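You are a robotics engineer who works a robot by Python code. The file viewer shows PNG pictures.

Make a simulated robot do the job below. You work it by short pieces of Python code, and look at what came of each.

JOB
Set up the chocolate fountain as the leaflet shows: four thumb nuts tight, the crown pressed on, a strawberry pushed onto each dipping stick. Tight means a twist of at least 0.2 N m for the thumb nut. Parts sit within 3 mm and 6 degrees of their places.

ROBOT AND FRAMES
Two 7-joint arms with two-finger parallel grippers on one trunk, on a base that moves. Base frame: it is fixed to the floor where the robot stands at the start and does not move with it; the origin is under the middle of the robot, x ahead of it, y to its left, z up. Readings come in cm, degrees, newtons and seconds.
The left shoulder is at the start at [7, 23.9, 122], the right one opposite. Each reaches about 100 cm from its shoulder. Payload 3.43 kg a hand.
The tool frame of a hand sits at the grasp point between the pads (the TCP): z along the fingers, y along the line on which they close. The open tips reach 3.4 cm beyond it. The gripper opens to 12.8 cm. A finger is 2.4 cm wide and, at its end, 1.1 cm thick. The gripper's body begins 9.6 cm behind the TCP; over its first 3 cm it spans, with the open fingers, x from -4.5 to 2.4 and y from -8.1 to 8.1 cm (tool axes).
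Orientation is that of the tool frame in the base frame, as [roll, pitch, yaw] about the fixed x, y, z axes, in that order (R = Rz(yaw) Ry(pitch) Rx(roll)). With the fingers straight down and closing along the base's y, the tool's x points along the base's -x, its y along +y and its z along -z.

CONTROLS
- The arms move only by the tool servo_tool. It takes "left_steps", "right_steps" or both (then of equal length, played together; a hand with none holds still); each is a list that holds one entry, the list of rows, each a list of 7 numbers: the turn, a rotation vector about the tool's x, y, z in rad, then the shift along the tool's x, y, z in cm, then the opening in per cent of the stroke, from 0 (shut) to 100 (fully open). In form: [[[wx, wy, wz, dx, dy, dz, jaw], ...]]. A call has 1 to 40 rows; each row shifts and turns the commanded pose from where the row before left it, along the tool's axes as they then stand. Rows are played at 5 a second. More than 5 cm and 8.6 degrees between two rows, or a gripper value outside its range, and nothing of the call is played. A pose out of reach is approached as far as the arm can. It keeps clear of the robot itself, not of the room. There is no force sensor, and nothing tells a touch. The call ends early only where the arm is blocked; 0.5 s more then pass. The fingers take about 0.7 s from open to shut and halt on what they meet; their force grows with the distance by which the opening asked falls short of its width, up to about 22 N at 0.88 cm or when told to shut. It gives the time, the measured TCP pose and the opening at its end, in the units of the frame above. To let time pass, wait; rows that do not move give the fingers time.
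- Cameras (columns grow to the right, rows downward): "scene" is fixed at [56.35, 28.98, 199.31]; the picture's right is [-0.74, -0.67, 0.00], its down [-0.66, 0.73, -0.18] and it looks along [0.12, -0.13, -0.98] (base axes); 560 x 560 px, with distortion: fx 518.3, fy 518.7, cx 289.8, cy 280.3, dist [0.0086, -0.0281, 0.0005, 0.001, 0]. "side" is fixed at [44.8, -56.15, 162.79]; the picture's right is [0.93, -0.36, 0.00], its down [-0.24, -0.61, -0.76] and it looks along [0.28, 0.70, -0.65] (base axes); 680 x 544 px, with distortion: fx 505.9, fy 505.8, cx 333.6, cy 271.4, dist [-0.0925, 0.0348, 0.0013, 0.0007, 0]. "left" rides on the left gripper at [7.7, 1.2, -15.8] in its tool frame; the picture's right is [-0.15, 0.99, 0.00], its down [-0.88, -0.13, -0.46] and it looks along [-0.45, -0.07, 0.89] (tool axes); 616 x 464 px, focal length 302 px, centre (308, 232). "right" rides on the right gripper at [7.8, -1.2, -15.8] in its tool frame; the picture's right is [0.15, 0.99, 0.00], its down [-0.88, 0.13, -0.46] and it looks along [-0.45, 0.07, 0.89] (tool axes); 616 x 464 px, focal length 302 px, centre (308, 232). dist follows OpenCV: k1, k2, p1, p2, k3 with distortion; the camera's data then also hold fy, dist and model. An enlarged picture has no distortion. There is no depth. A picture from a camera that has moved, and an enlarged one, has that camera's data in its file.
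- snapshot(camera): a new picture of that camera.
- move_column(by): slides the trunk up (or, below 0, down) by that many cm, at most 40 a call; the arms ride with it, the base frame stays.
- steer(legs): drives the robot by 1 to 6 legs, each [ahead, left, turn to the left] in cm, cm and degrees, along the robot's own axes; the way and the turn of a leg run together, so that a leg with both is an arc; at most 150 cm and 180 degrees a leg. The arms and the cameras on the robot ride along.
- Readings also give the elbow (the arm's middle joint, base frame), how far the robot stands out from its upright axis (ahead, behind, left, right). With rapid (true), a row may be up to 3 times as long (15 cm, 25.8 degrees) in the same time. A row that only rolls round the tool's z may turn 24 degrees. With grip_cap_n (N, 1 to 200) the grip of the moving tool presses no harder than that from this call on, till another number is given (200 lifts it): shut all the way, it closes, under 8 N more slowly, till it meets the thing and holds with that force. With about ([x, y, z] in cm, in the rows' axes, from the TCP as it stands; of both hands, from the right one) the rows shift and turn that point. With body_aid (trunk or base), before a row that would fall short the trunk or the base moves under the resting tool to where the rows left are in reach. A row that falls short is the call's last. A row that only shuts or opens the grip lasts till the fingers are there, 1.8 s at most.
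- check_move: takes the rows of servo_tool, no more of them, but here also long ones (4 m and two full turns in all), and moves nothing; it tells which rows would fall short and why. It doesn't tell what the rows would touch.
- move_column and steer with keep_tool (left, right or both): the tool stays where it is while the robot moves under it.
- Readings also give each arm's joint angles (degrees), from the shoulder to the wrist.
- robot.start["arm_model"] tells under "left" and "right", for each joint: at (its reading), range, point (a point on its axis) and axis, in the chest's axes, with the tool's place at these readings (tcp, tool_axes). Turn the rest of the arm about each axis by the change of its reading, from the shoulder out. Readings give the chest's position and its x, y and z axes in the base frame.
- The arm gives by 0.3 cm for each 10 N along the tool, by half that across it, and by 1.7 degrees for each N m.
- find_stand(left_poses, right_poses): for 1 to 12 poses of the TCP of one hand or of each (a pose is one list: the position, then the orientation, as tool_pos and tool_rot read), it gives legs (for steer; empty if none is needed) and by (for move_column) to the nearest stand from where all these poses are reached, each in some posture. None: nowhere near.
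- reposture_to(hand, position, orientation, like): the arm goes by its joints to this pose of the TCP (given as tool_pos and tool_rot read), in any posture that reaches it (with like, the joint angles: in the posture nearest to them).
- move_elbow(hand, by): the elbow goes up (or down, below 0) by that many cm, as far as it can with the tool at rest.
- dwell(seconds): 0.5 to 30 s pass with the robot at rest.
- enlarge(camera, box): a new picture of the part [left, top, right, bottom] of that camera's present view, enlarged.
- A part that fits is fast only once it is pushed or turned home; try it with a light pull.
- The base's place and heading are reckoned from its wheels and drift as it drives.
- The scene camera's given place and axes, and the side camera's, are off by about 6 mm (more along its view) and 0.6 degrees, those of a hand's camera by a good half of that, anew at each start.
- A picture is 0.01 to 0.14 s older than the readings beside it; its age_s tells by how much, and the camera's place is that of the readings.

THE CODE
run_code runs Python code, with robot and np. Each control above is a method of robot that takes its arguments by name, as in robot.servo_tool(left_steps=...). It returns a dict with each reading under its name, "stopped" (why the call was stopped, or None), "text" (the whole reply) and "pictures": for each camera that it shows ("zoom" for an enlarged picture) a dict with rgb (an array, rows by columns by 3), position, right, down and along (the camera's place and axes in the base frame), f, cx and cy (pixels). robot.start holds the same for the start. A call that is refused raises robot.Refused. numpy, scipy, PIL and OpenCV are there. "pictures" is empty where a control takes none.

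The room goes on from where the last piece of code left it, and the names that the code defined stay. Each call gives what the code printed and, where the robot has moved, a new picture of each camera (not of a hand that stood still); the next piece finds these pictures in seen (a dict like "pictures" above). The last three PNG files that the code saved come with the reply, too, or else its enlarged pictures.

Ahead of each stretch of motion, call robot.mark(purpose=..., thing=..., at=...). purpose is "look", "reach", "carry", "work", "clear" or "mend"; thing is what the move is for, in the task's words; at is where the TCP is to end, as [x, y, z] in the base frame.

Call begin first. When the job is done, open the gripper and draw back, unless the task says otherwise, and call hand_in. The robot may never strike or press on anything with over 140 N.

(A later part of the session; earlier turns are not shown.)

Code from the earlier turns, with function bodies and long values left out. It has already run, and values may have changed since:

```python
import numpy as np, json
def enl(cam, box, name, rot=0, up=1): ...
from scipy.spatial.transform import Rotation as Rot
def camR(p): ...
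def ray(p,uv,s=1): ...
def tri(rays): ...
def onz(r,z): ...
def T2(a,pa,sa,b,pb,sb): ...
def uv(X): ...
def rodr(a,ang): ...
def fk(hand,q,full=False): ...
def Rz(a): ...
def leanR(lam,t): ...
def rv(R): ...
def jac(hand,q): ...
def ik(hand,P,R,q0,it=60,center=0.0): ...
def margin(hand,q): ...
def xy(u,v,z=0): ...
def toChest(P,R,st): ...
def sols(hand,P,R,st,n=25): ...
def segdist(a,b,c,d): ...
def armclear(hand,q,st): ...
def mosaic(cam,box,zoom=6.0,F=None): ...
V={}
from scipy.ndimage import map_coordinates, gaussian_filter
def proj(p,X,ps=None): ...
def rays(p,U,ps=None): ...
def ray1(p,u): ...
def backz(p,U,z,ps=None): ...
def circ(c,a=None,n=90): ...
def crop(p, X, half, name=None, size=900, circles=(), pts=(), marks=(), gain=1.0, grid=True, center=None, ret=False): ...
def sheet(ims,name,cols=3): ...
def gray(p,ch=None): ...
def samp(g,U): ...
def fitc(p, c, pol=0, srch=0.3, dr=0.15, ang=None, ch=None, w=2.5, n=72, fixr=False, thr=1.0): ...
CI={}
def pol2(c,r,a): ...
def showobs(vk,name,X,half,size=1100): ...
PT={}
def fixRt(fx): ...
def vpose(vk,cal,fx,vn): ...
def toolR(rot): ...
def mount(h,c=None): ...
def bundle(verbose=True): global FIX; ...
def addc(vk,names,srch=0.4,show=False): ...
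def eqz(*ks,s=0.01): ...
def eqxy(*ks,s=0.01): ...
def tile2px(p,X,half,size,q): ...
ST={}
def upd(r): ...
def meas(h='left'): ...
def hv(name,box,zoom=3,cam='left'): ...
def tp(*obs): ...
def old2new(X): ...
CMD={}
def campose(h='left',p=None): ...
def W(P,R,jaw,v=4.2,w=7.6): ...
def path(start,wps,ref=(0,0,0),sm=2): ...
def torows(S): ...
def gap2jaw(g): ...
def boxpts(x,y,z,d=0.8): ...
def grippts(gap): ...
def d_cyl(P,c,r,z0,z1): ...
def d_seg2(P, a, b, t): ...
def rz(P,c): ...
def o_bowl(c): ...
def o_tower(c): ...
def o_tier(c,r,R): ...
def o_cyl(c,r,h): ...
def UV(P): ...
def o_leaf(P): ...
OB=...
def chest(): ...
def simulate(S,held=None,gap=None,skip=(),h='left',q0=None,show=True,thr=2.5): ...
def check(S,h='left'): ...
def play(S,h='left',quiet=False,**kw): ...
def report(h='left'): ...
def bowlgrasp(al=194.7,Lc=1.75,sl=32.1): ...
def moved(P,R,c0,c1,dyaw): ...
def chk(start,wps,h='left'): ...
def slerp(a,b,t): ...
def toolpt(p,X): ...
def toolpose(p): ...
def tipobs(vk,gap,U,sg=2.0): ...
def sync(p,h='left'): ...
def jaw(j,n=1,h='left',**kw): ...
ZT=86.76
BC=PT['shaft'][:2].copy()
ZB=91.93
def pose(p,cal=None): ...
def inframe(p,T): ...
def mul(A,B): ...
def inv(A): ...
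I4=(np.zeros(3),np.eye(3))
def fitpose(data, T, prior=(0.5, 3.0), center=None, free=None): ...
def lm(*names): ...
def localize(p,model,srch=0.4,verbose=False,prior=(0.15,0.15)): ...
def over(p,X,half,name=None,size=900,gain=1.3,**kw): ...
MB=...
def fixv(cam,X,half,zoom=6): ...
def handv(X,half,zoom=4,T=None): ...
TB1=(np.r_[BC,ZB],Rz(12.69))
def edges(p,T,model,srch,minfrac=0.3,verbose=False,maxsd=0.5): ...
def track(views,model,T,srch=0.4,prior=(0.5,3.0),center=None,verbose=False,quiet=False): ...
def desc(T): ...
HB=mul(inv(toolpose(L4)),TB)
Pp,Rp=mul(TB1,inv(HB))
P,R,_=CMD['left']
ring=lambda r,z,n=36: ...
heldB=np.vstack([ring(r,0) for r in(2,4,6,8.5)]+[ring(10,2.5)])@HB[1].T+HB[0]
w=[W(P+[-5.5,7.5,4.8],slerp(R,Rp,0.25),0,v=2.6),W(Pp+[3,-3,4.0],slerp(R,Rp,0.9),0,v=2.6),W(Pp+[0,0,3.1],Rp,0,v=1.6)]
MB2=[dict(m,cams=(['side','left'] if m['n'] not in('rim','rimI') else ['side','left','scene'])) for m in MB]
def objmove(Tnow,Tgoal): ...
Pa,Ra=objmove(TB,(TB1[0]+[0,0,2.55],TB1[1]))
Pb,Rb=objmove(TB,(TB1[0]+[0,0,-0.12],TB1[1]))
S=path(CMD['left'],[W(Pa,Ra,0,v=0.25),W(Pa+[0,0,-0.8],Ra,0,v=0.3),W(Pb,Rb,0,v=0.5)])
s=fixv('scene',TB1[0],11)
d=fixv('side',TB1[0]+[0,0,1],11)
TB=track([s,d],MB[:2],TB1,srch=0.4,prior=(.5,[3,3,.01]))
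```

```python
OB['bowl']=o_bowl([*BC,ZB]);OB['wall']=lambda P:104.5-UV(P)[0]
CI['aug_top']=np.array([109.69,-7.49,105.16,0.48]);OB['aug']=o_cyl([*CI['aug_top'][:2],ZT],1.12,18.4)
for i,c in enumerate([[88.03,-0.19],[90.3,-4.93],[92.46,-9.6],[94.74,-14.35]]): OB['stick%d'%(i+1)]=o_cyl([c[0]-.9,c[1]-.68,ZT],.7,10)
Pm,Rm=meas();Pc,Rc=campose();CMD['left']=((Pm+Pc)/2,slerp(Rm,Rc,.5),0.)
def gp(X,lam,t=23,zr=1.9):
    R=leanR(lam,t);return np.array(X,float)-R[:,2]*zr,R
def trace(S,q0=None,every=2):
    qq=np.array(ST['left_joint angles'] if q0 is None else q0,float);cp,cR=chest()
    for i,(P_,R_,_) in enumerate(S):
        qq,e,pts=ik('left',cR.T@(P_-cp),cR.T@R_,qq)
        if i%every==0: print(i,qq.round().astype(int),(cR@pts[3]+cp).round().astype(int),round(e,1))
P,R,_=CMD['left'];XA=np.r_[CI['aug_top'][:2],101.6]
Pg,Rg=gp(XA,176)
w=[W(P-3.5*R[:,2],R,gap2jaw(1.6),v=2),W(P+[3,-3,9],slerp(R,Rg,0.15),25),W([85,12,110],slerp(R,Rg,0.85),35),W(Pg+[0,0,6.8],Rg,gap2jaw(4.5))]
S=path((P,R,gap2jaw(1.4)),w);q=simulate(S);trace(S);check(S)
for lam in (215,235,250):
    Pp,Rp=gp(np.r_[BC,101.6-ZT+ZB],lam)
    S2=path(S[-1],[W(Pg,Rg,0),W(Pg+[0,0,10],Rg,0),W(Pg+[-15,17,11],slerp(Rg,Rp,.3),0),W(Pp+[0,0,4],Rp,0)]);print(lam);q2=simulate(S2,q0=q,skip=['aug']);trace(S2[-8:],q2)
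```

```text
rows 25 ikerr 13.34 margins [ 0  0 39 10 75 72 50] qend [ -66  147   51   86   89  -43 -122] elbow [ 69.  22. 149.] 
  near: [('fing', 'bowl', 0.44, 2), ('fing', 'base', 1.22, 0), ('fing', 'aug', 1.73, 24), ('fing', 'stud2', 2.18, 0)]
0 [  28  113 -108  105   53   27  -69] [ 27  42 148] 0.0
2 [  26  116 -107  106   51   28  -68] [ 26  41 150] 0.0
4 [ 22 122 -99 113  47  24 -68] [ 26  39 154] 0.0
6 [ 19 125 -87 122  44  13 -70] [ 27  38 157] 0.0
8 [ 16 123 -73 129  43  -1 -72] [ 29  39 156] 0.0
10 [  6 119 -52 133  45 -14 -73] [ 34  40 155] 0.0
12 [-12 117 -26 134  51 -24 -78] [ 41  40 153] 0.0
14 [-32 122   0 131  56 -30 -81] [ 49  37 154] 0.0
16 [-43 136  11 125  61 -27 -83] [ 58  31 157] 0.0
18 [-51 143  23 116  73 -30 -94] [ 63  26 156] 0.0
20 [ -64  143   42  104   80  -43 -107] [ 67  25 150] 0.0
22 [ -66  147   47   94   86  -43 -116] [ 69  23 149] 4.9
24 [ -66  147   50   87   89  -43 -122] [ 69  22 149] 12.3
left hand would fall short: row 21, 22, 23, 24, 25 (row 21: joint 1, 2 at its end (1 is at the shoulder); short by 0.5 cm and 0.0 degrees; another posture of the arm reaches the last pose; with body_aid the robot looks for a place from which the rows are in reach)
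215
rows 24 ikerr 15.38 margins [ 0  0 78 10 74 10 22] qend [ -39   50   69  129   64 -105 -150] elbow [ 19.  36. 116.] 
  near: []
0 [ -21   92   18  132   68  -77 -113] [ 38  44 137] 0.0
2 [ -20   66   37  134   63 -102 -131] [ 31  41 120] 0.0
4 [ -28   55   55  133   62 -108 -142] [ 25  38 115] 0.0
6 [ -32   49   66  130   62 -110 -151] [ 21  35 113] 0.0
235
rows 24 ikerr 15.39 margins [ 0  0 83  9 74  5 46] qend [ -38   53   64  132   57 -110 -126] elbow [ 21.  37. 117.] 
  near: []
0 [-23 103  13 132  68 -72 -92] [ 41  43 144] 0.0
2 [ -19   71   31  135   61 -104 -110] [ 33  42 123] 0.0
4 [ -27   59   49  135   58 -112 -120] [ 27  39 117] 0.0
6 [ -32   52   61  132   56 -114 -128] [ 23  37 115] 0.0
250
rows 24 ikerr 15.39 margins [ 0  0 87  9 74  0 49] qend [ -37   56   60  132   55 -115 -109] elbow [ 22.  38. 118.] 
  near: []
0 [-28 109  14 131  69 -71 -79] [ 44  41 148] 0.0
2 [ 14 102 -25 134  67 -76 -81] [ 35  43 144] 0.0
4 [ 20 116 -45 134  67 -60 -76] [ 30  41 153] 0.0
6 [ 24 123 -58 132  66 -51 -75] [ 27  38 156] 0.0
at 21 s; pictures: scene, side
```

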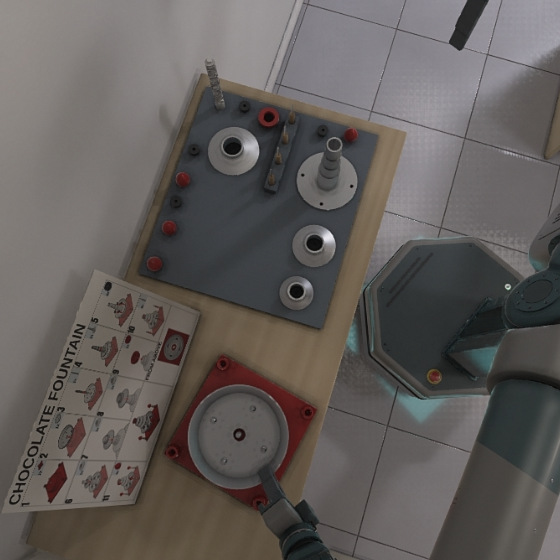

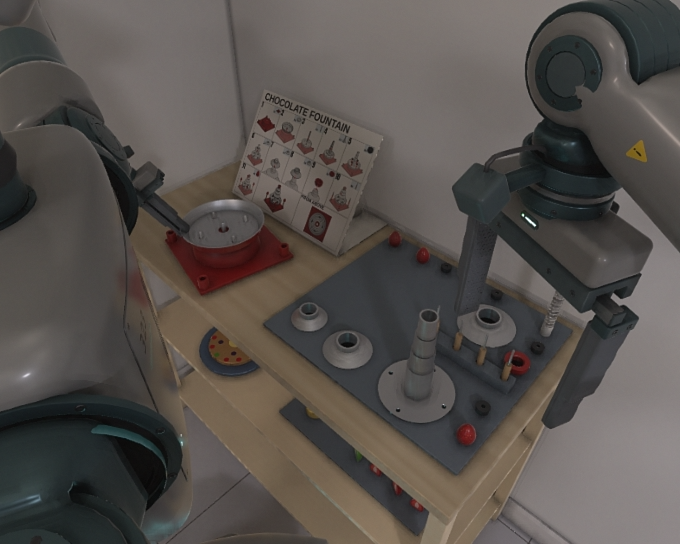

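```python
def qsim(S,q0=None):
    q=np.array(ST['left_joint angles'] if q0 is None else q0,float);cp,cR=chest();Q=[q];bad=0
    for P_,R_,_ in S[1:]:
        q,e,pts=ik('left',cR.T@(P_-cp),cR.T@R_,q,it=12);Q.append(q);bad=max(bad,e)
    Q=np.array(Q);return Q,bad,np.min([margin('left',q) for q in Q],0),np.abs(np.diff(Q,axis=0)).max(0)
out=[]
for X in ([62,26,103],[68,22,103],[70,28,103],[72,18,104],[66,32,102]):
  for f in (0.0,0.15,0.3):
    Rm_=slerp(Rz(8)@R,Rg,f)
    w=[W(P-3.0*R[:,2],R,gap2jaw(1.6),v=2),W(P+[3,-3,5],R,20),W(X,Rm_,25),W([92,6,109],slerp(Rm_,Rg,0.8),35),W(Pg+[0,0,6.8],Rg,gap2jaw(4.5))]
    S=path((P,R,gap2jaw(1.4)),w);Q,bad,mm,sp=qsim(S)
    print(X,f,len(S),round(bad,1),Q[-1].round().astype(int),mm.round().astype(int),sp.round().astype(int))
```

```text
[62, 26, 103] 0.0 27 0.0 [  95   23 -106   71   81  -62 -131] [73 26 31  2 83 53 41] [19  6  6  9  8 16 10]
[62, 26, 103] 0.15 26 0.0 [  89   24  -96   71   75  -68 -132] [80 27 38  3 89 46 40] [16  6  4  8  6 14  7]
[62, 26, 103] 0.3 26 0.0 [  84   24  -86   72   68  -73 -134] [86 27 38  4 96 40 38] [12  6  4  8  5 13  6]
[68, 22, 103] 0.0 28 0.0 [  96   22 -110   71   83  -60 -131] [71 27 31  3 81 55 41] [18  7  6  9  7 15 10]
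[68, 22, 103] 0.15 27 0.0 [  91   24  -99   71   77  -66 -132] [78 27 38  4 87 48 40] [15  6  4  9  6 14  8]
[68, 22, 103] 0.3 26 0.0 [  86   24  -89   72   70  -72 -134] [84 27 38  5 94 42 38] [12  6  4  8  5 12  7]
[70, 28, 103] 0.0 28 0.0 [  88   24  -94   71   73  -69 -133] [82 28 38 12 91 45 39] [14  6  4  9  5 13  8]
[70, 28, 103] 0.15 26 0.0 [  83   24  -84   71   67  -75 -135] [87 28 38 13 97 38 37] [10  6  5  9  3 12  7]
[70, 28, 103] 0.3 26 0.0 [  77   23  -73   72   60  -81 -138] [ 91  28  38  14 104  31  34] [ 6  6  5  8  2 10  6]
[72, 18, 104] 0.0 30 0.0 [  97   22 -110   71   84  -59 -131] [70 27 34  3 80 55 41] [17  7  5  9  6 15  9]
[72, 18, 104] 0.15 28 0.0 [  92   24 -100   71   77  -65 -132] [78 27 38  4 87 49 40] [14  7  4  9  6 14  8]
[72, 18, 104] 0.3 27 0.0 [  87   24  -91   72   71  -71 -133] [83 27 38  4 93 43 39] [11  6  4  8  4 12  8]
[66, 32, 102] 0.0 26 0.0 [  87   24  -92   71   72  -70 -133] [83 28 38 13 92 44 39] [15  6  5  9  6 14  8]
[66, 32, 102] 0.15 26 0.0 [  81   24  -80   72   65  -77 -136] [89 28 38 14 99 36 36] [ 9  6  4  8  3 11  6]
[66, 32, 102] 0.3 26 0.0 [  75   22  -69   72   57  -83 -139] [ 91  28  38  14 105  29  33] [ 5  7  6  8  2 10  5]
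at 21 s; pictures: none, as the robot has not moved
```

```python
Rm_=slerp(Rz(8)@R,Rg,0.15)
w=[W(P-3.0*R[:,2],R,gap2jaw(1.6),v=2),W(P+[3,-3,5.5],R,20),W([70,28,103],Rm_,25),W([92,6,109.5],slerp(Rm_,Rg,0.8),35),W(Pg+[-1.5,0,7.0],Rg,gap2jaw(4.5)),W(Pg+[0,0,6.6],Rg,gap2jaw(4.5),v=2)]
S=path((P,R,gap2jaw(1.4)),w);q=simulate(S);r=check(S)
assert 'every row' in r['text']
robot.mark(purpose='clear',thing='bowl',at=(P-3*R[:,2]).round(1).tolist())
jaw(gap2jaw(1.4))
robot.mark(purpose='reach',thing='auger',at=Pg.round(1).tolist())
play(S)
```

```text
rows 26 ikerr 0.01 margins [88 27 39 13 98 37 37] qend [  82   24  -83   71   66  -75 -135] elbow [ 74.  16. 131.] 
  near: [('fing', 'bowl', 0.16, 2), ('fing', 'base', 1.22, 0), ('fing', 'aug', 1.68, 26), ('fing', 'stud2', 2.18, 0)]
every row is in reach
gap 1.35 None
t 28.0 cmd [108.95  -7.44 109.95] read-cmd [-0.11 -0.03 -0.18] [0.01 0.2  0.  ] cam-cmd [ 0.16 -0.09 -0.15] [-0.25  0.18 -0.05] gap 4.48 
  q [80.6, 24.6, -79.1, 73.9, 63.8, -77.6, -135.0] elbow [74.28, 16.11, 129.93] chest [28.34, -22.94, 135.93]
at 28 s; pictures: scene, left, side
```

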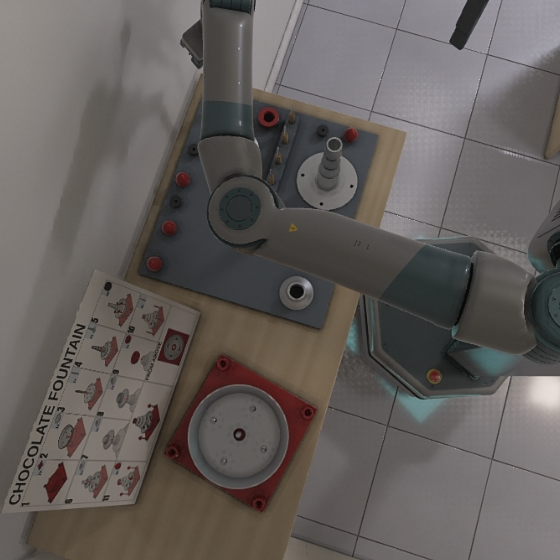

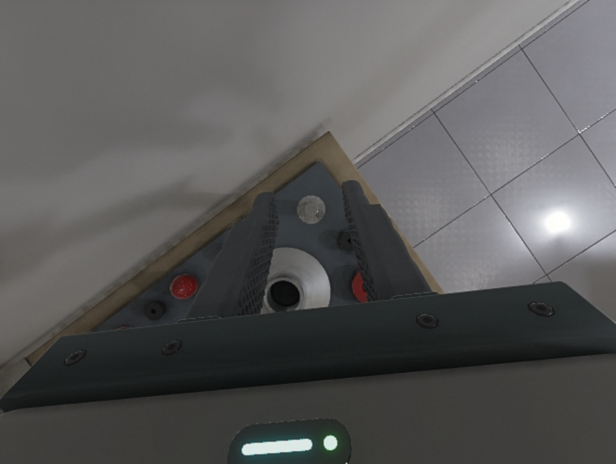

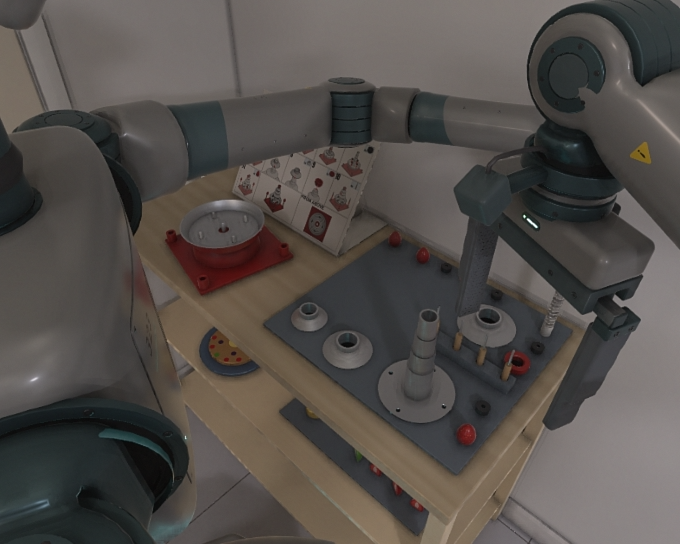

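```python
L5=hv('L5',[135,175,375,325],4)
MA=[dict(n='top',c=np.array([0,0,18.4,0.48]),pol=0,thr=0.4)]
P,R=localize(L5,lm('tL_I','nut1','nut2','nut3')+[dict(n='aug',c=CI['aug_top'],pol=0,thr=0.4)],verbose=True);print('tool',P-CMD['left'][0],np.degrees(rv(R@CMD['left'][1].T)))
over(L5,[107,-3,92],10,'a.png',circles=[CI['aug_top'],CI['aug_top']+[0,0,-0.5,.62]])
s=fixv('scene',TB1[0],16);d=fixv('side',TB1[0]+[0,0,-1],16);V['S6']=s;V['D6']=d
TB=track([s,d],MB[:3],TB1,srch=0.3,prior=(.5,[3,3,.01]));print(desc(TB))
T=track([s,d],lm('sockFL','sockNR','sockNL'),I4,srch=0.15,center=np.r_[BC,90],prior=([.3,.3,.01],[.01,.01,2]))
```

```text
tL_I [-0.    0.01  0.   -0.  ] (40, 0.15) True
    nut1 [ 0. -0.  0.  0.] (48, 0.22) True
    nut2 None None False
    nut3 [ 0.   -0.01  0.    0.02] (41, 0.47) True
    aug [ 0.   -0.    0.    0.02] (42, 0.41) True
track d [ 0.34 -0.08 -0.01] [-0.11  0.14 -0.13] sd [0.01 0.01 0.03 0.03 0.04 0.03] [('tL_I', 0.008), ('nut1', 0.009), ('nut3', 0.023), ('aug', 0.024)]
tool [-0.18 -0.01 -0.14] [-0.14  0.04  0.08]
track d [-0.11  0.    0.02] [ 0.04 -0.    0.  ] sd [0.01 0.01 0.01 0.05 0.07 0.01] [('rim', 0.005), ('rimI', 0.007), ('c', 0.016), ('rim', 0.013), ('rimI', 0.009), ('c', 0.022)]
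[55.21 44.15 91.95] tilt [-0.   -0.04] yaw 12.69
track d [0.01 0.   0.  ] [-0.   -0.    0.01] sd [0.01 0.01 0.01 0.01 0.01 0.02] [('sockFL', 0.014), ('sockNR', 0.02), ('sockNL', 0.012), ('sockNR', 0.016), ('sockNL', 0.011)]
at 28 s; pictures: a.png
```

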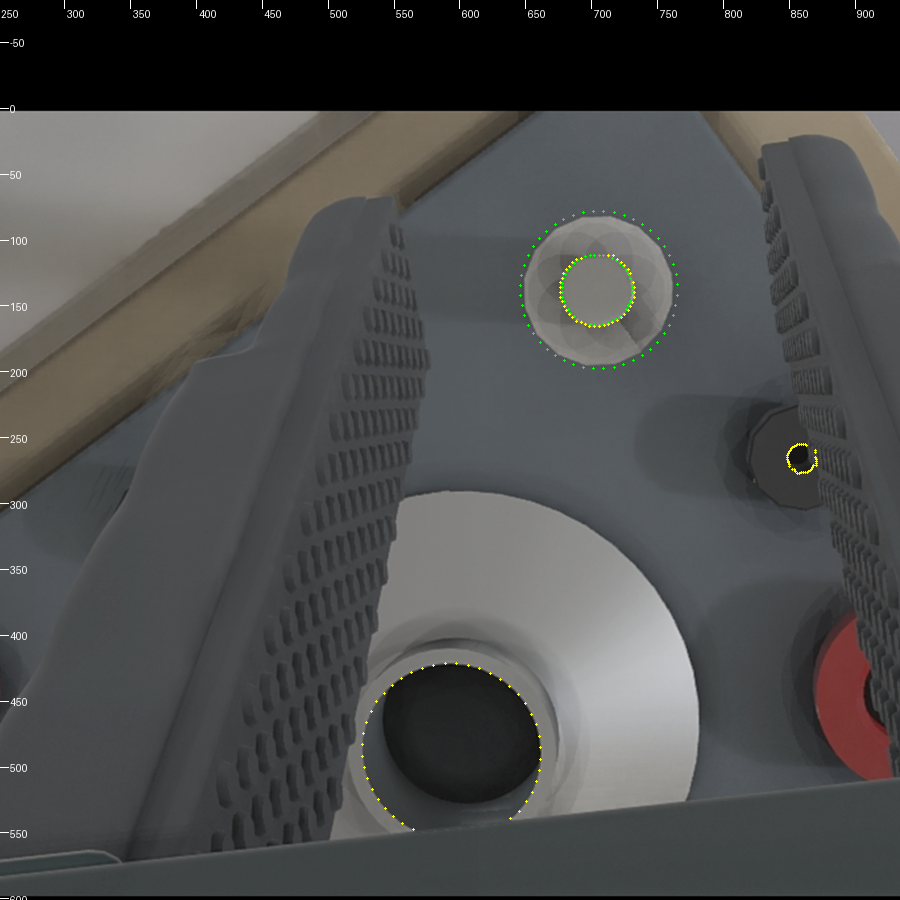

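```python
ZB=91.95;TB1=(np.r_[BC,ZB],Rz(12.69));sync(L5)
Pg,Rg=gp(XA,176)
S=path(CMD['left'],[W(Pg+[0,0,4.5],Rg,gap2jaw(3.8),v=1.5),W(Pg,Rg,gap2jaw(2.9),v=1.8)]);simulate(S);play(S)
L6=hv('L6',[135,175,375,325],4)
P,R=localize(L6,lm('nut2','tL_B')+[dict(n='aug',c=CI['aug_top']+[0,0,0,.02],pol=0,thr=0.4)],verbose=True);print('tool',P-CMD['left'][0],np.degrees(rv(R@CMD['left'][1].T)))
print('auger axis in tool',R.T@(XA-P))
over(L6,[108,-5,100],7,'a.png')
```

```text
sync [-0.18 -0.01 -0.14] [-0.14  0.04  0.08]
rows 6 ikerr 0.01 margins [ 90  47  66  69 100  38  37] qend [  76   24  -81   71   61  -72 -135] elbow [ 74.  15. 126.] 
  near: [('fing', 'aug', 0.33, 6)]
t 29.5 cmd [108.95  -7.44 103.35] read-cmd [ 0.07 -0.06  0.22] [ 0.18 -0.01  0.08] cam-cmd [0.42 0.08 0.24] [ 0.17  0.04 -0.02] gap 2.94 
  q [75.9, 23.6, -80.4, 71.2, 60.4, -72.7, -135.2] elbow [73.59, 15.19, 126.5] chest [28.35, -22.95, 135.93]
    nut2 [-0.    0.    0.    0.01] (48, 0.19) True
    tL_B [-0.04  0.01  0.    0.03] (32, 0.28) False
    aug [0.   0.   0.   0.01] (48, 0.58) False
track d [0.32 0.1  0.02] [ 0.03 -0.05 -0.05] sd [0.06 0.08 0.14 0.15 0.15 0.15] [('nut2', 0.009)]
tool [ 0.09 -0.02  0.22] [0.14 0.09 0.02]
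auger axis in tool [-0.17 -0.01  2.07]
at 29 s; pictures: scene, left, side, a.png
```

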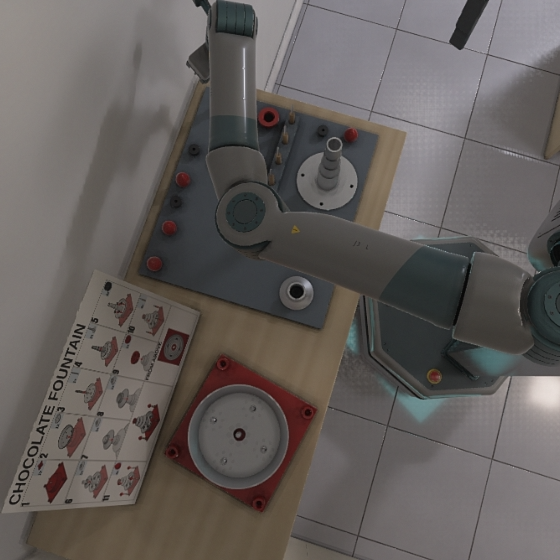

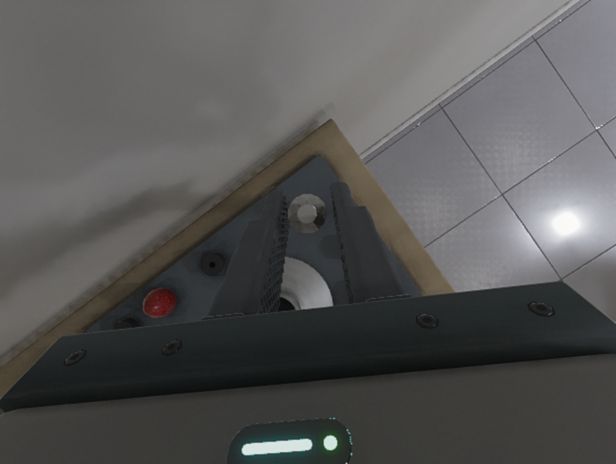

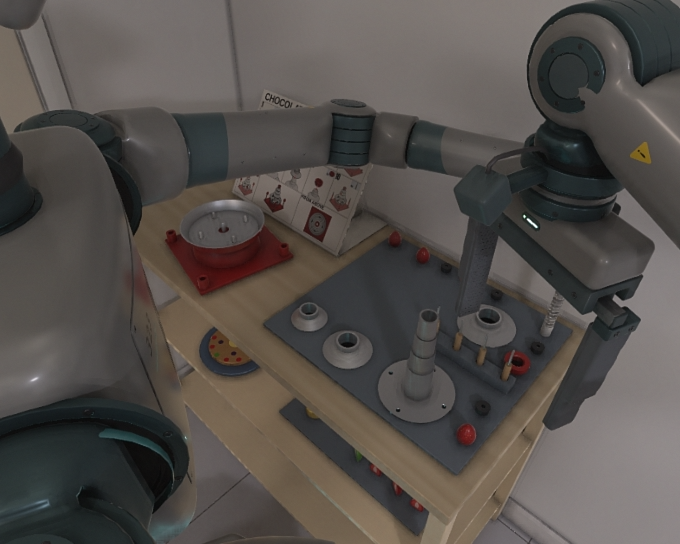

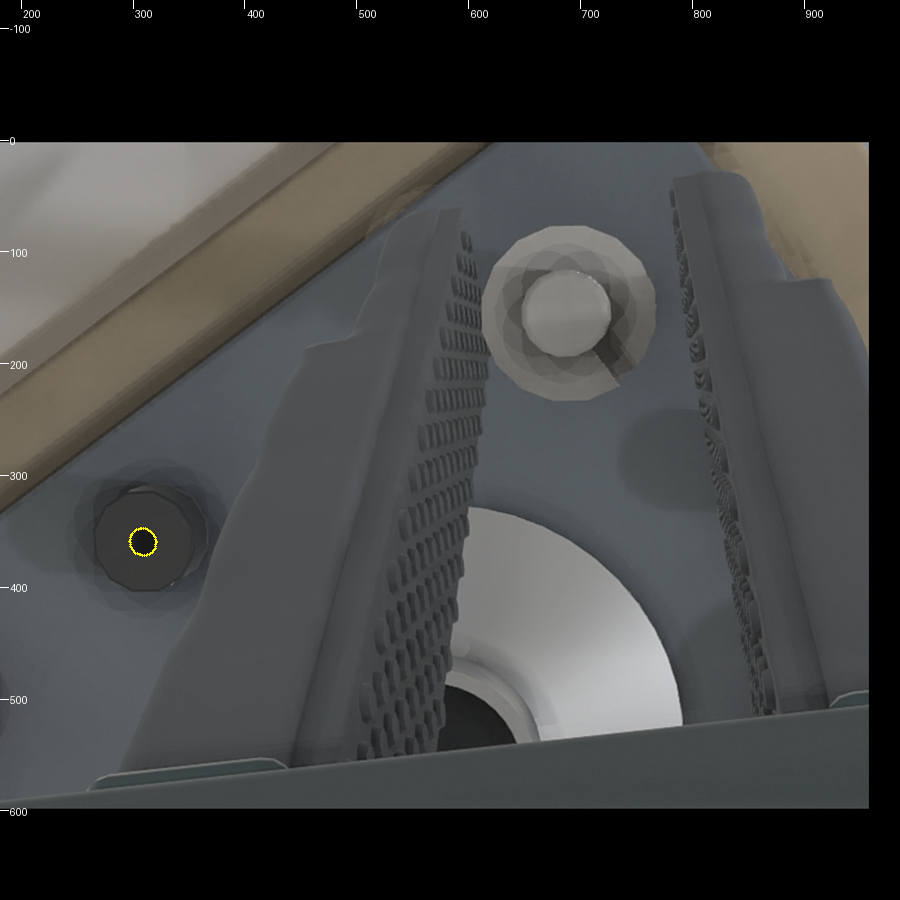

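```python
jaw(0,2)
L7=hv('L7',[195,175,375,315],4)
P,R=localize(L7,lm('nut2','tL_B'),verbose=True);print('tool',P-CMD['left'][0],np.degrees(rv(R@CMD['left'][1].T)))
TA=(np.r_[CI['aug_top'][:2],ZT],np.eye(3))
print(fitc(L7,CI['aug_top']+[0,0,0,.02],-1,srch=0.2,dr=0.03,thr=0.5)[::2])
P,R=toolpose(L6);CMD['left']=(P,R,0.)
HA=mul(inv((P,R)),TA);heldA=np.vstack([ring(1.05,z,8) for z in np.linspace(0,14,15)])@HA[1].T+HA[0]
def place(T,H,lam0,lam): return mul((T[0],Rz(lam-lam0)@T[1]),inv(H))
for lam in (205,220,235,250):
    Pp,Rp=place((np.r_[BC,ZB],np.eye(3)),HA,176,lam)
    w=[W(P+[0,0,4],R,0,v=2.5),W(P+[-9,9,11],slerp(R,Rp,.1),0),W(Pp+[8,-8,6],slerp(R,Rp,.85),0),W(Pp+[0,0,3.5],Rp,0,v=2.5)]
    S=path(CMD['left'],w);Q,bad,mm,sp=qsim(S);print(lam,len(S),round(bad,1),Q[-1].round().astype(int),mm.round().astype(int),sp.round().astype(int))
    Pt,Rt=gp([78.48,-10.2,104],165)
    S3=path(S[-1],[W(Pp+[0,0,7],Rp,30),W([72,15,113],slerp(Rp,Rt,.5),30),W(Pt+[0,0,5],Rt,30)]);Q,bad,mm,sp=qsim(S3,Q[-1]);print('   back',round(bad,1),Q[-1].round().astype(int),mm.round().astype(int),sp.round().astype(int))
over(L7,[108,-5,100],7,'a.png')
```

```text
gap 1.98 None
    nut2 [0.   0.   0.   0.01] (48, 0.16) True
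    tL_B [-0.03 -0.04  0.    0.02] (26, 0.17) False
track d [0.31 0.1  0.02] [ 0.03 -0.05 -0.05] sd [0.06 0.08 0.14 0.15 0.15 0.15] [('nut2', 0.009)]
tool [ 0.1  -0.03  0.22] [0.07 0.12 0.01]
(array([109.75,  -7.51, 105.16,   0.51]), (72, 0.61))
205 25 0.0 [  74  125  -87  127   78  -56 -148] [89 22 60 10 86 29 24] [1 6 2 7 1 3 4]
   back 0.5 [  74   39  -78  137   60  -95 -103] [96 22 60  0 83 20 24] [0 7 3 4 3 4 5]
220 25 0.0 [  73  123  -87  130   71  -61 -126] [89 24 60  8 93 27 37] [1 6 2 7 1 3 3]
   back 0.8 [  75   39  -79  137   60  -95 -103] [95 24 60  0 90 20 46] [0 7 3 3 2 3 4]
235 25 0.0 [  73  120  -85  132   67  -69 -106] [89 27 62  8 95 24 37] [1 6 2 7 1 3 4]
   back 1.0 [  75   39  -79  137   60  -95 -102] [95 27 62  0 93 19 65] [0 7 3 3 2 3 3]
250 25 0.0 [ 72 116 -84 132  66 -77 -89] [89 31 63  8 96 20 37] [1 6 2 7 1 3 5]
   back 0.9 [  75   39  -79  137   60  -95 -102] [95 31 63  0 94 17 70] [0 7 3 3 2 3 4]
at 30 s; pictures: scene, left, side, a.png
```

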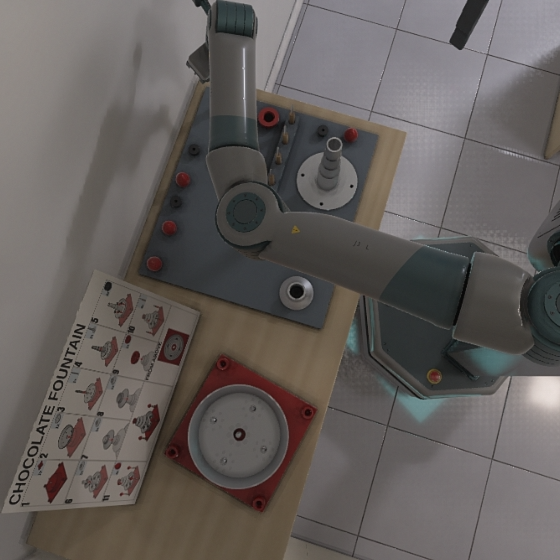

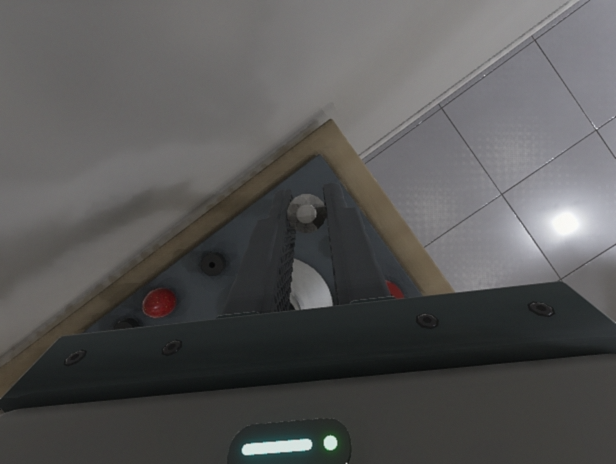

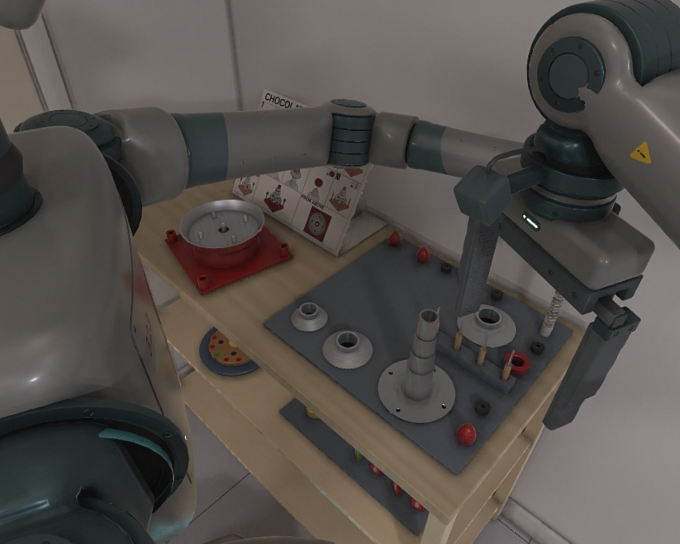

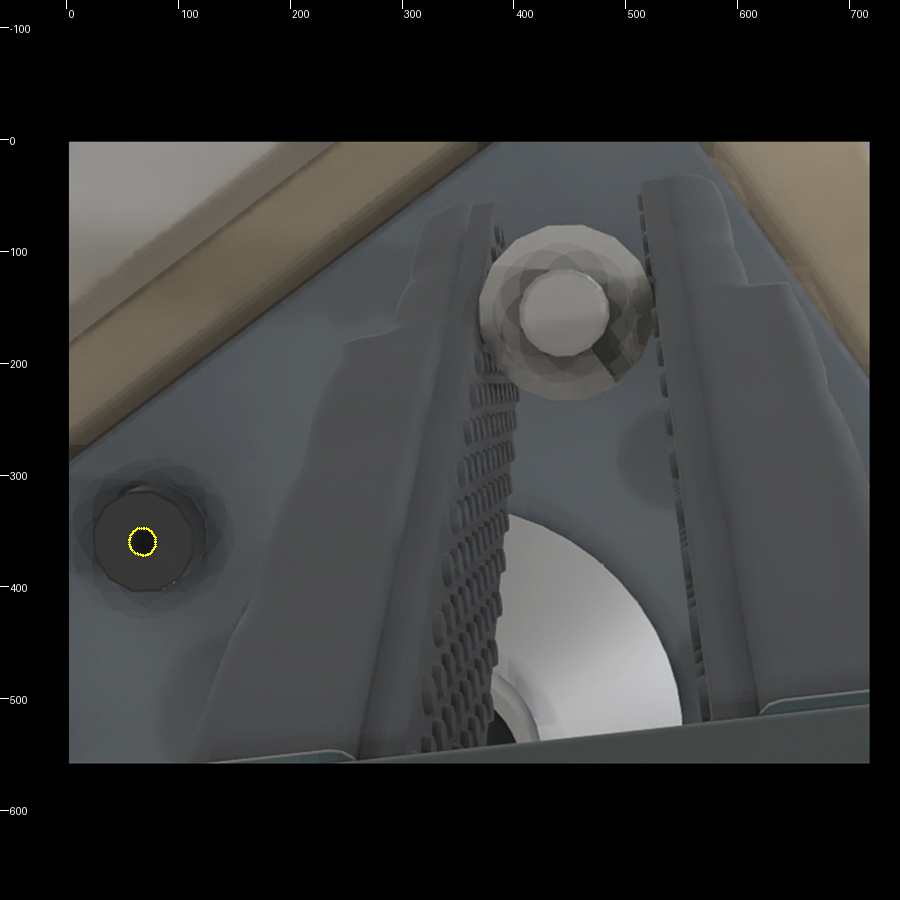

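```python
Pp,Rp=place((np.r_[BC,ZB],np.eye(3)),HA,176,220)
robot.mark(purpose='carry',thing='auger',at=Pp.round(1).tolist())
w=[W(P+[0,0,4],R,0,v=2.5),W(P+[-9,9,11],slerp(R,Rp,.1),0),W(Pp+[9,-8,6],slerp(R,Rp,.85),0),W(Pp+[0,0,3.6],Rp,0,v=2.5)]
S=path(CMD['left'],w,sm=3);simulate(S,heldA,skip=['aug']);play(S)
L8=hv('L8',[150,60,470,320],3.5)
d=fixv('side',np.r_[BC,100],11)
TA=mul(CMD['left'][:2],HA);print(desc(TA))
sheet([over(L8,np.r_[BC,93],17,size=750),crop(d,np.r_[BC,100],10,size=750)],'a.png')
```

```text
rows 25 ikerr 0.02 margins [89 24 61  9 93 27 37] qend [  73  123  -86  130   71  -62 -126] elbow [ 15.  39. 142.] 
  near: [('held', 'tray', -0.0, 0), ('held', 'shaft', 1.22, 24)]
t 36.5 cmd [ 54.83  43.72 112.36] read-cmd [ 0.33  0.28 -0.12] [-0.36  0.22 -0.42] cam-cmd [ 0.5   0.27 -0.03] [-0.41  0.15 -0.34] gap 1.98 
  q [74.6, 122.3, -86.4, 129.4, 72.0, -62.8, -126.9] elbow [15.03, 38.83, 141.33] chest [28.01, -22.79, 135.95]
[55.32 44.14 95.55] tilt [ 0. -0.] yaw 44.00
at 36 s; pictures: scene, left, side, a.png
```

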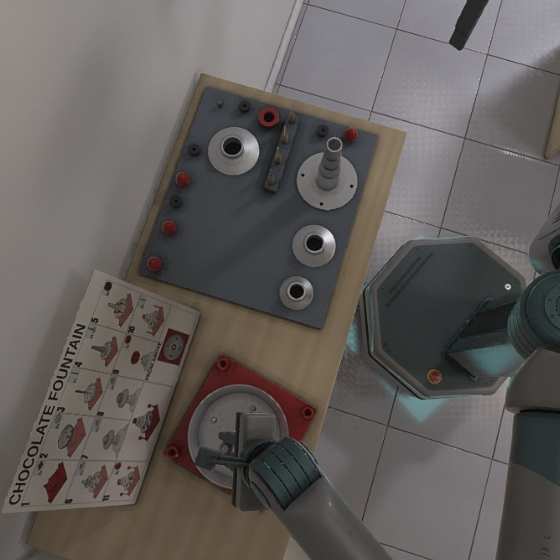

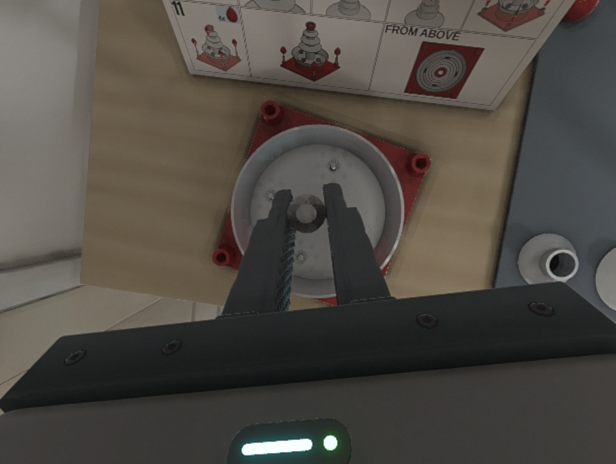

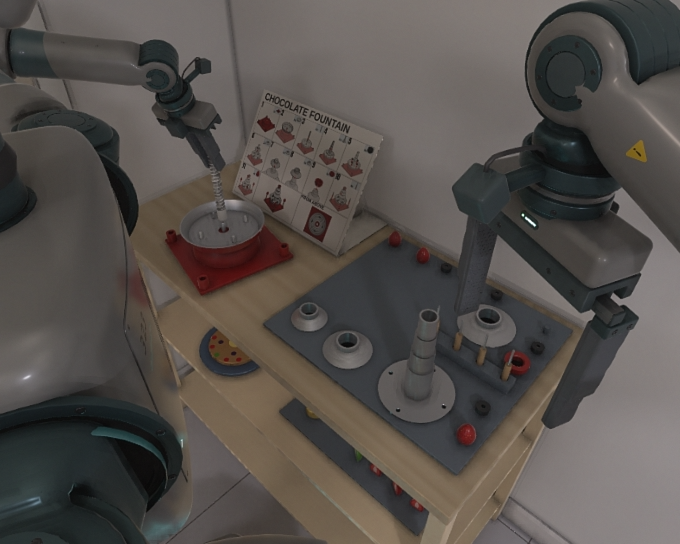

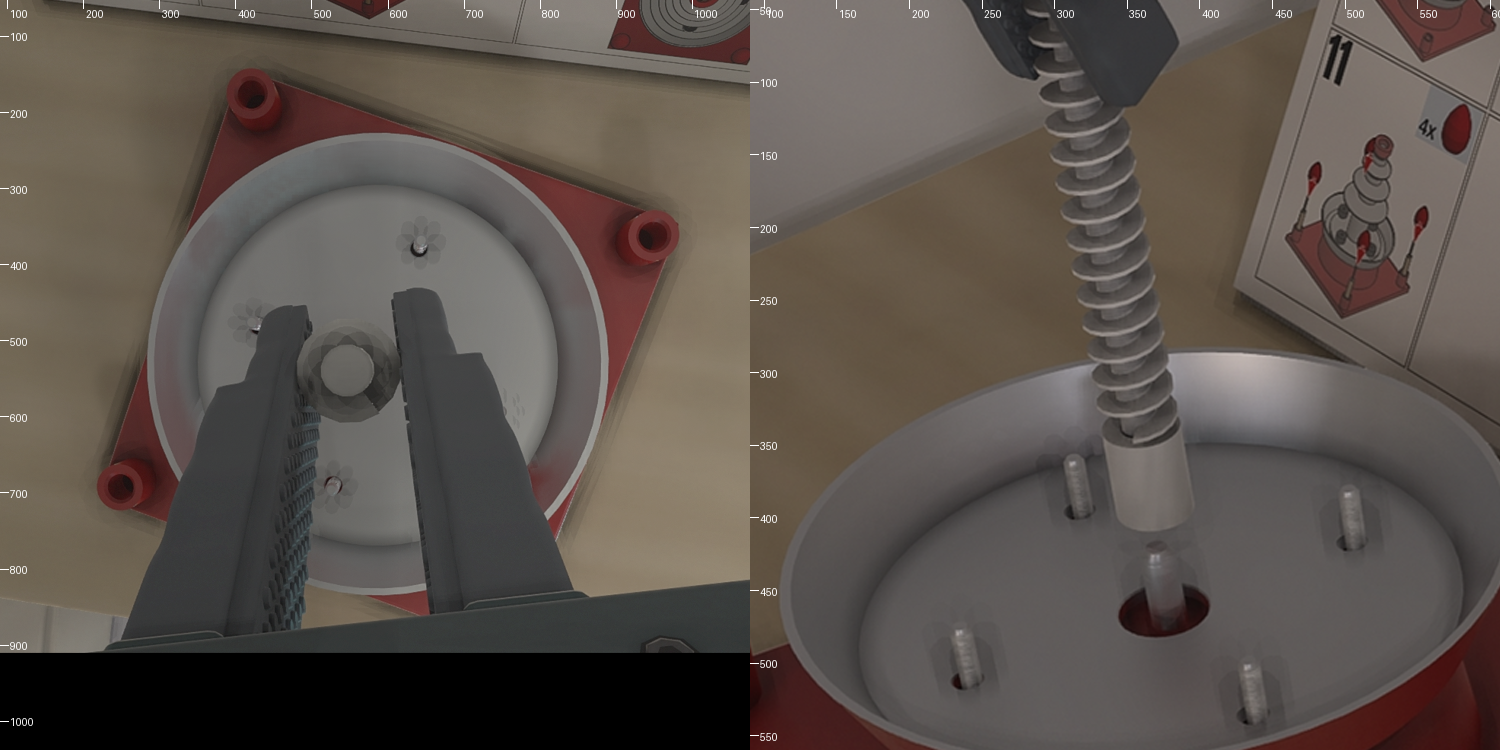

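```python
print([ (k,np.linalg.norm(CI[k][:2]-BC).round(2),np.degrees(np.arctan2(*(CI[k][:2]-BC)[::-1])).round(2),CI[k][2].round(2)) for k in ('sockFL','sockNL','sockNR')])
rs=np.mean([np.linalg.norm(CI[k][:2]-BC) for k in ('sockFL','sockNL','sockNR')]);zs=CI['sockNL'][2]
for k,a in dict(sockFL=45,sockNL=135,sockNR=225,sockFR=315).items(): CI[k]=np.r_[pol2(BC,rs,12.69+a),zs,1.2]
BW=np.array([55.21,44.15])
def mbowl(): return [dict(n='rim',c=np.r_[BW,ZB+2.57,9.99],pol=-1),dict(n='rimI',c=np.r_[BW,ZB+2.57,9.68],pol=1)]
P,R=localize(L8,mbowl()+lm('sockFL','sockNL','sockFR'),verbose=True);print('tool',P-CMD['left'][0],np.degrees(rv(R@CMD['left'][1].T)))
TA=mul((P,R),HA);print(desc(TA))
print('top by hand cam',fitc(L8,np.r_[TA[0]+18.4*TA[1][:,2],0.5],-1,srch=0.2,dr=0.03,thr=0.5)[::2],TA[0]+18.4*TA[1][:,2])
print('hub bottom by side',fitc(d,np.r_[TA[0],1.04],-1,srch=0.3,dr=0.03,ang=[(180,345)],thr=0.5)[::2])
sheet([over(L8,np.r_[BC,93],17,size=750),crop(d,np.r_[BC,97],4,size=750,circles=[np.r_[TA[0],1.04],np.r_[PT['shaft'],.3]])],'a.png')
```

```text
[('sockFL', np.float64(14.59), np.float64(57.59), np.float64(89.52)), ('sockNL', np.float64(14.59), np.float64(147.57), np.float64(89.52)), ('sockNR', np.float64(14.59), np.float64(-122.39), np.float64(89.52))]
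    rim [-0. -0.  0.  0.] (94, 0.15) True
    rimI [-0. -0.  0.  0.] (91, 0.18) True
    sockFL [-0.    0.01  0.    0.01] (44, 0.38) True
    sockNL [ 0. -0.  0. -0.] (40, 0.39) True
    sockFR [-0.    0.01  0.    0.  ] (41, 0.47) True
track d [0.28 0.12 0.07] [ 0.07 -0.19 -0.19] sd [0.03 0.03 0.01 0.09 0.08 0.03] [('rim', 0.005), ('rimI', 0.006), ('sockFL', 0.02), ('sockNL', 0.017), ('sockFR', 0.02)]
tool [ 0.22  0.15 -0.09] [-0.49  0.34 -0.15]
[55.44 44.15 95.45] tilt [0.34 0.49] yaw 43.85
top by hand cam (array([ 55.59,  44.33, 113.85,   0.51]), (72, 0.53)) [ 55.55  44.31 113.85]
hub bottom by side (array([55.52, 44.41, 95.45,  1.06]), (32, 0.17))
at 36 s; pictures: a.png
```

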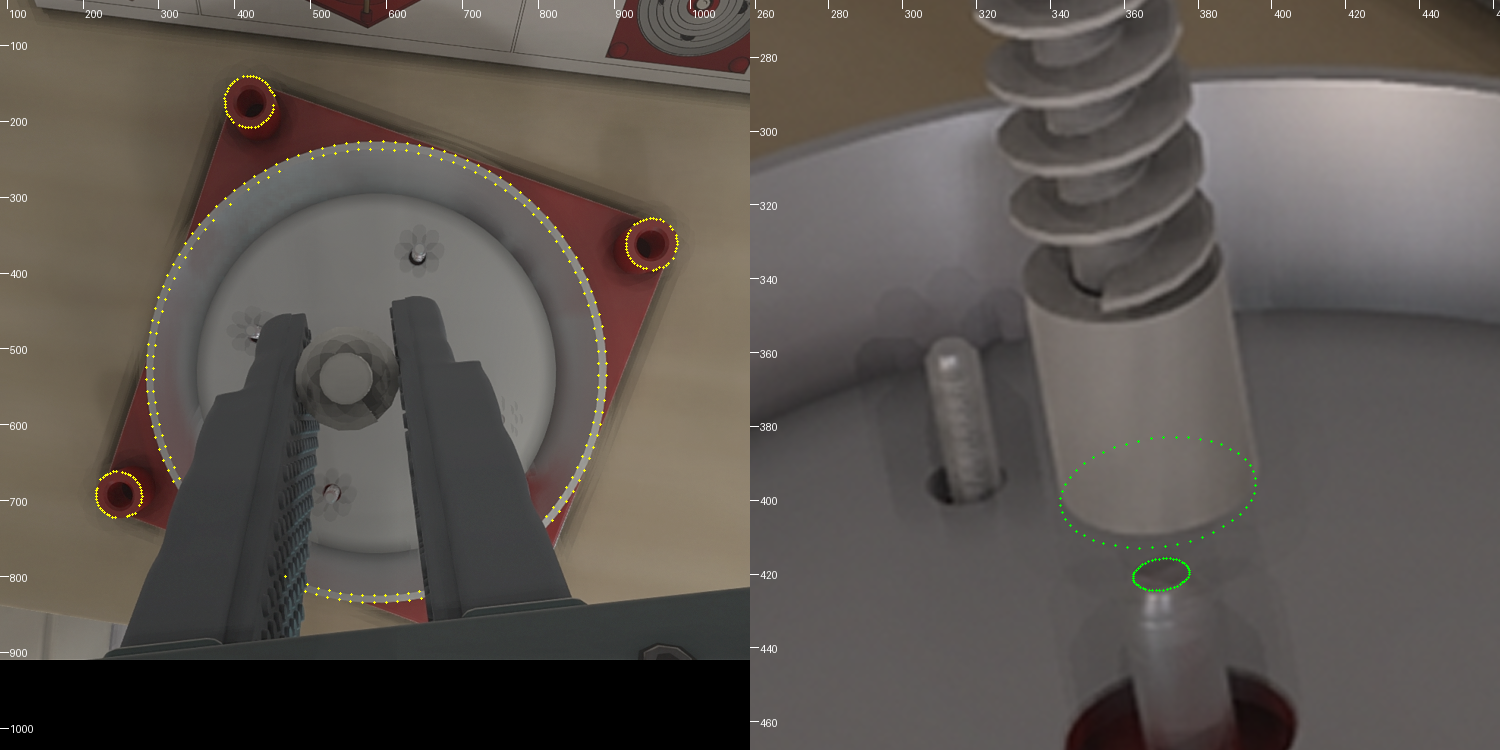

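```python
d2=fixv('side',np.r_[BC,112],5);s2=fixv('scene',np.r_[BC,97],5)
top=TA[0]+18.4*TA[1][:,2]
sheet([crop(d2,top-[0,0,2],4,size=700,circles=[np.r_[55.59,44.33,top[2],.5]],gain=1.5),crop(s2,TA[0],5,size=700,circles=[np.r_[TA[0],1.04]],gain=1.5)],'a.png')
# scale of the auger top between the two hand views
def topr(p,c):
    out=[]
    for r0,dz,pl in((0.5,0,-1),):
        cc,E,info=fitc(p,np.r_[c[:2],c[2]+dz,r0],0,srch=0.1,dr=0.03,thr=0.3,n=144);out.append((cc.round(3).tolist(),info))
    return out
print(topr(L5,CI['aug_top']),topr(L6,CI['aug_top']),topr(L7,CI['aug_top']),topr(L8,top),sep='\n')
```

```text
[([109.692, -7.49, 105.16, 0.504], (117, 0.37))]
[([109.733, -7.532, 105.16, 0.508], (143, 0.58))]
[([109.746, -7.509, 105.16, 0.51], (143, 0.61))]
[([55.593, 44.333, 113.849, 0.51], (144, 0.53))]
at 36 s; pictures: a.png
```

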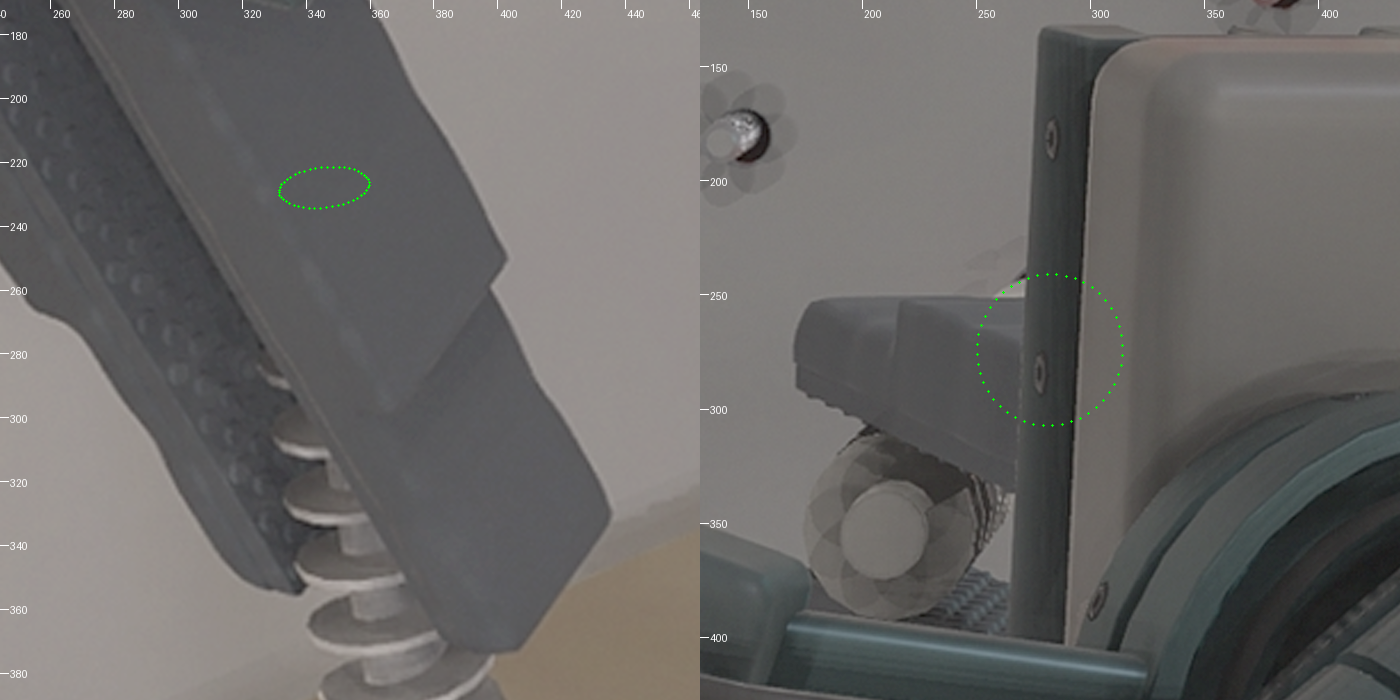

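```python
def outline(p,c,z,r0=1.04,pol=-1):
    a=np.arange(0,360,2.);rs_=np.linspace(r0-.12,r0+.12,97);g=gray(p)
    X=np.array([[c[0]+r*np.cos(np.radians(t)),c[1]+r*np.sin(np.radians(t)),z] for t in a for r in rs_])
    pr=samp(g,proj(p,X)).reshape(len(a),-1);Gd=gaussian_filter(np.gradient(pr,axis=1)*pol,(0,2));return a,rs_[Gd.argmax(1)]
a,r5=outline(L5,[109.692,-7.49],104.6);a,r6=outline(L6,[109.733,-7.532],104.6)
print(np.median(r5),np.median(r6),np.median(r6/r5),'dz',(np.median(r6/r5)-1)*(pose(L6)[0][2]-104.6))
print(fitc(s2,np.r_[55.59,44.33,113.85,.5],0,srch=0.2,dr=0.03,thr=0.3)[::2])
cS=fitc(s2,np.r_[55.59,44.33,113.85,.5],0,srch=0.2,dr=0.03,thr=0.3)[0]
print(tri([ray1(s2,proj(s2,cS[:3])[0]),ray1(L8,proj(L8,[55.593,44.333,113.849])[0])]))
for dz in (0,0.1,0.2): print(dz,fitc(d,np.r_[TA[0]+[0,0,dz],1.05],-1,srch=0.3,dr=0.03,ang=[(180,345)],thr=0.5)[::2])
```

```text
1.0375 1.0450000000000002 1.0048780487804878 dz 0.0786532844235258
(array([ 55.57,  44.27, 113.85,   0.51]), (58, 0.39))
(array([ 55.57,  44.35, 113.41]), [np.float64(0.003003752197768688), np.float64(0.003003752197756067)])
0 (array([55.52, 44.41, 95.45,  1.06]), (32, 0.17))
0.1 (array([55.5 , 44.26, 95.55,  1.06]), (32, 0.17))
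0.2 (array([55.49, 44.11, 95.65,  1.05]), (32, 0.17))
at 36 s; pictures: none, as the robot has not moved
```

```python
def axisT(bot,top):
    z=np.array(top,float)-bot;z/=np.linalg.norm(z);return (np.array(bot,float),Rot.from_rotvec(np.cross([0,0,1.],z)).as_matrix())
TA=axisT([55.50,44.24,95.57],[55.58,44.31,113.97])
sync(L8);HA=mul(inv(CMD['left'][:2]),TA)
def objat(H,X,R=np.eye(3)): return mul((np.array(X,float),R),inv(H))
Pa,Ra=objat(HA,np.r_[BC,95.0]);Pb,Rb=objat(HA,np.r_[BC,93.5])
S=path(CMD['left'],[W(Pa,Ra,0,v=0.3),W(Pb,Rb,0,v=0.35)]);play(S)
d=fixv('side',np.r_[BC,95],4)
print(fitc(d,np.r_[BC,93.5,1.05],-1,srch=0.3,dr=0.03,ang=[(180,345)],thr=0.5)[::2])
crop(d,np.r_[BC,95],4,'a.png',size=700,circles=[np.r_[BC,93.5,1.05]]);
```

```text
sync [ 0.22  0.15 -0.09] [-0.49  0.34 -0.15]
t 38.6 cmd [ 54.8   43.71 110.19] read-cmd [ 0.11  0.   -0.17] [ 0.57 -0.23 -0.35] cam-cmd [ 0.28 -0.   -0.05] [ 0.45 -0.39 -0.27] gap 1.98 
  q [75.5, 122.1, -91.3, 130.3, 67.1, -60.2, -124.3] elbow [14.96, 38.82, 140.98] chest [28.02, -22.78, 135.99]
(array([55.27, 43.79, 93.5 ,  1.06]), (28, 0.21))
at 39 s; pictures: scene, left, side, a.png
```

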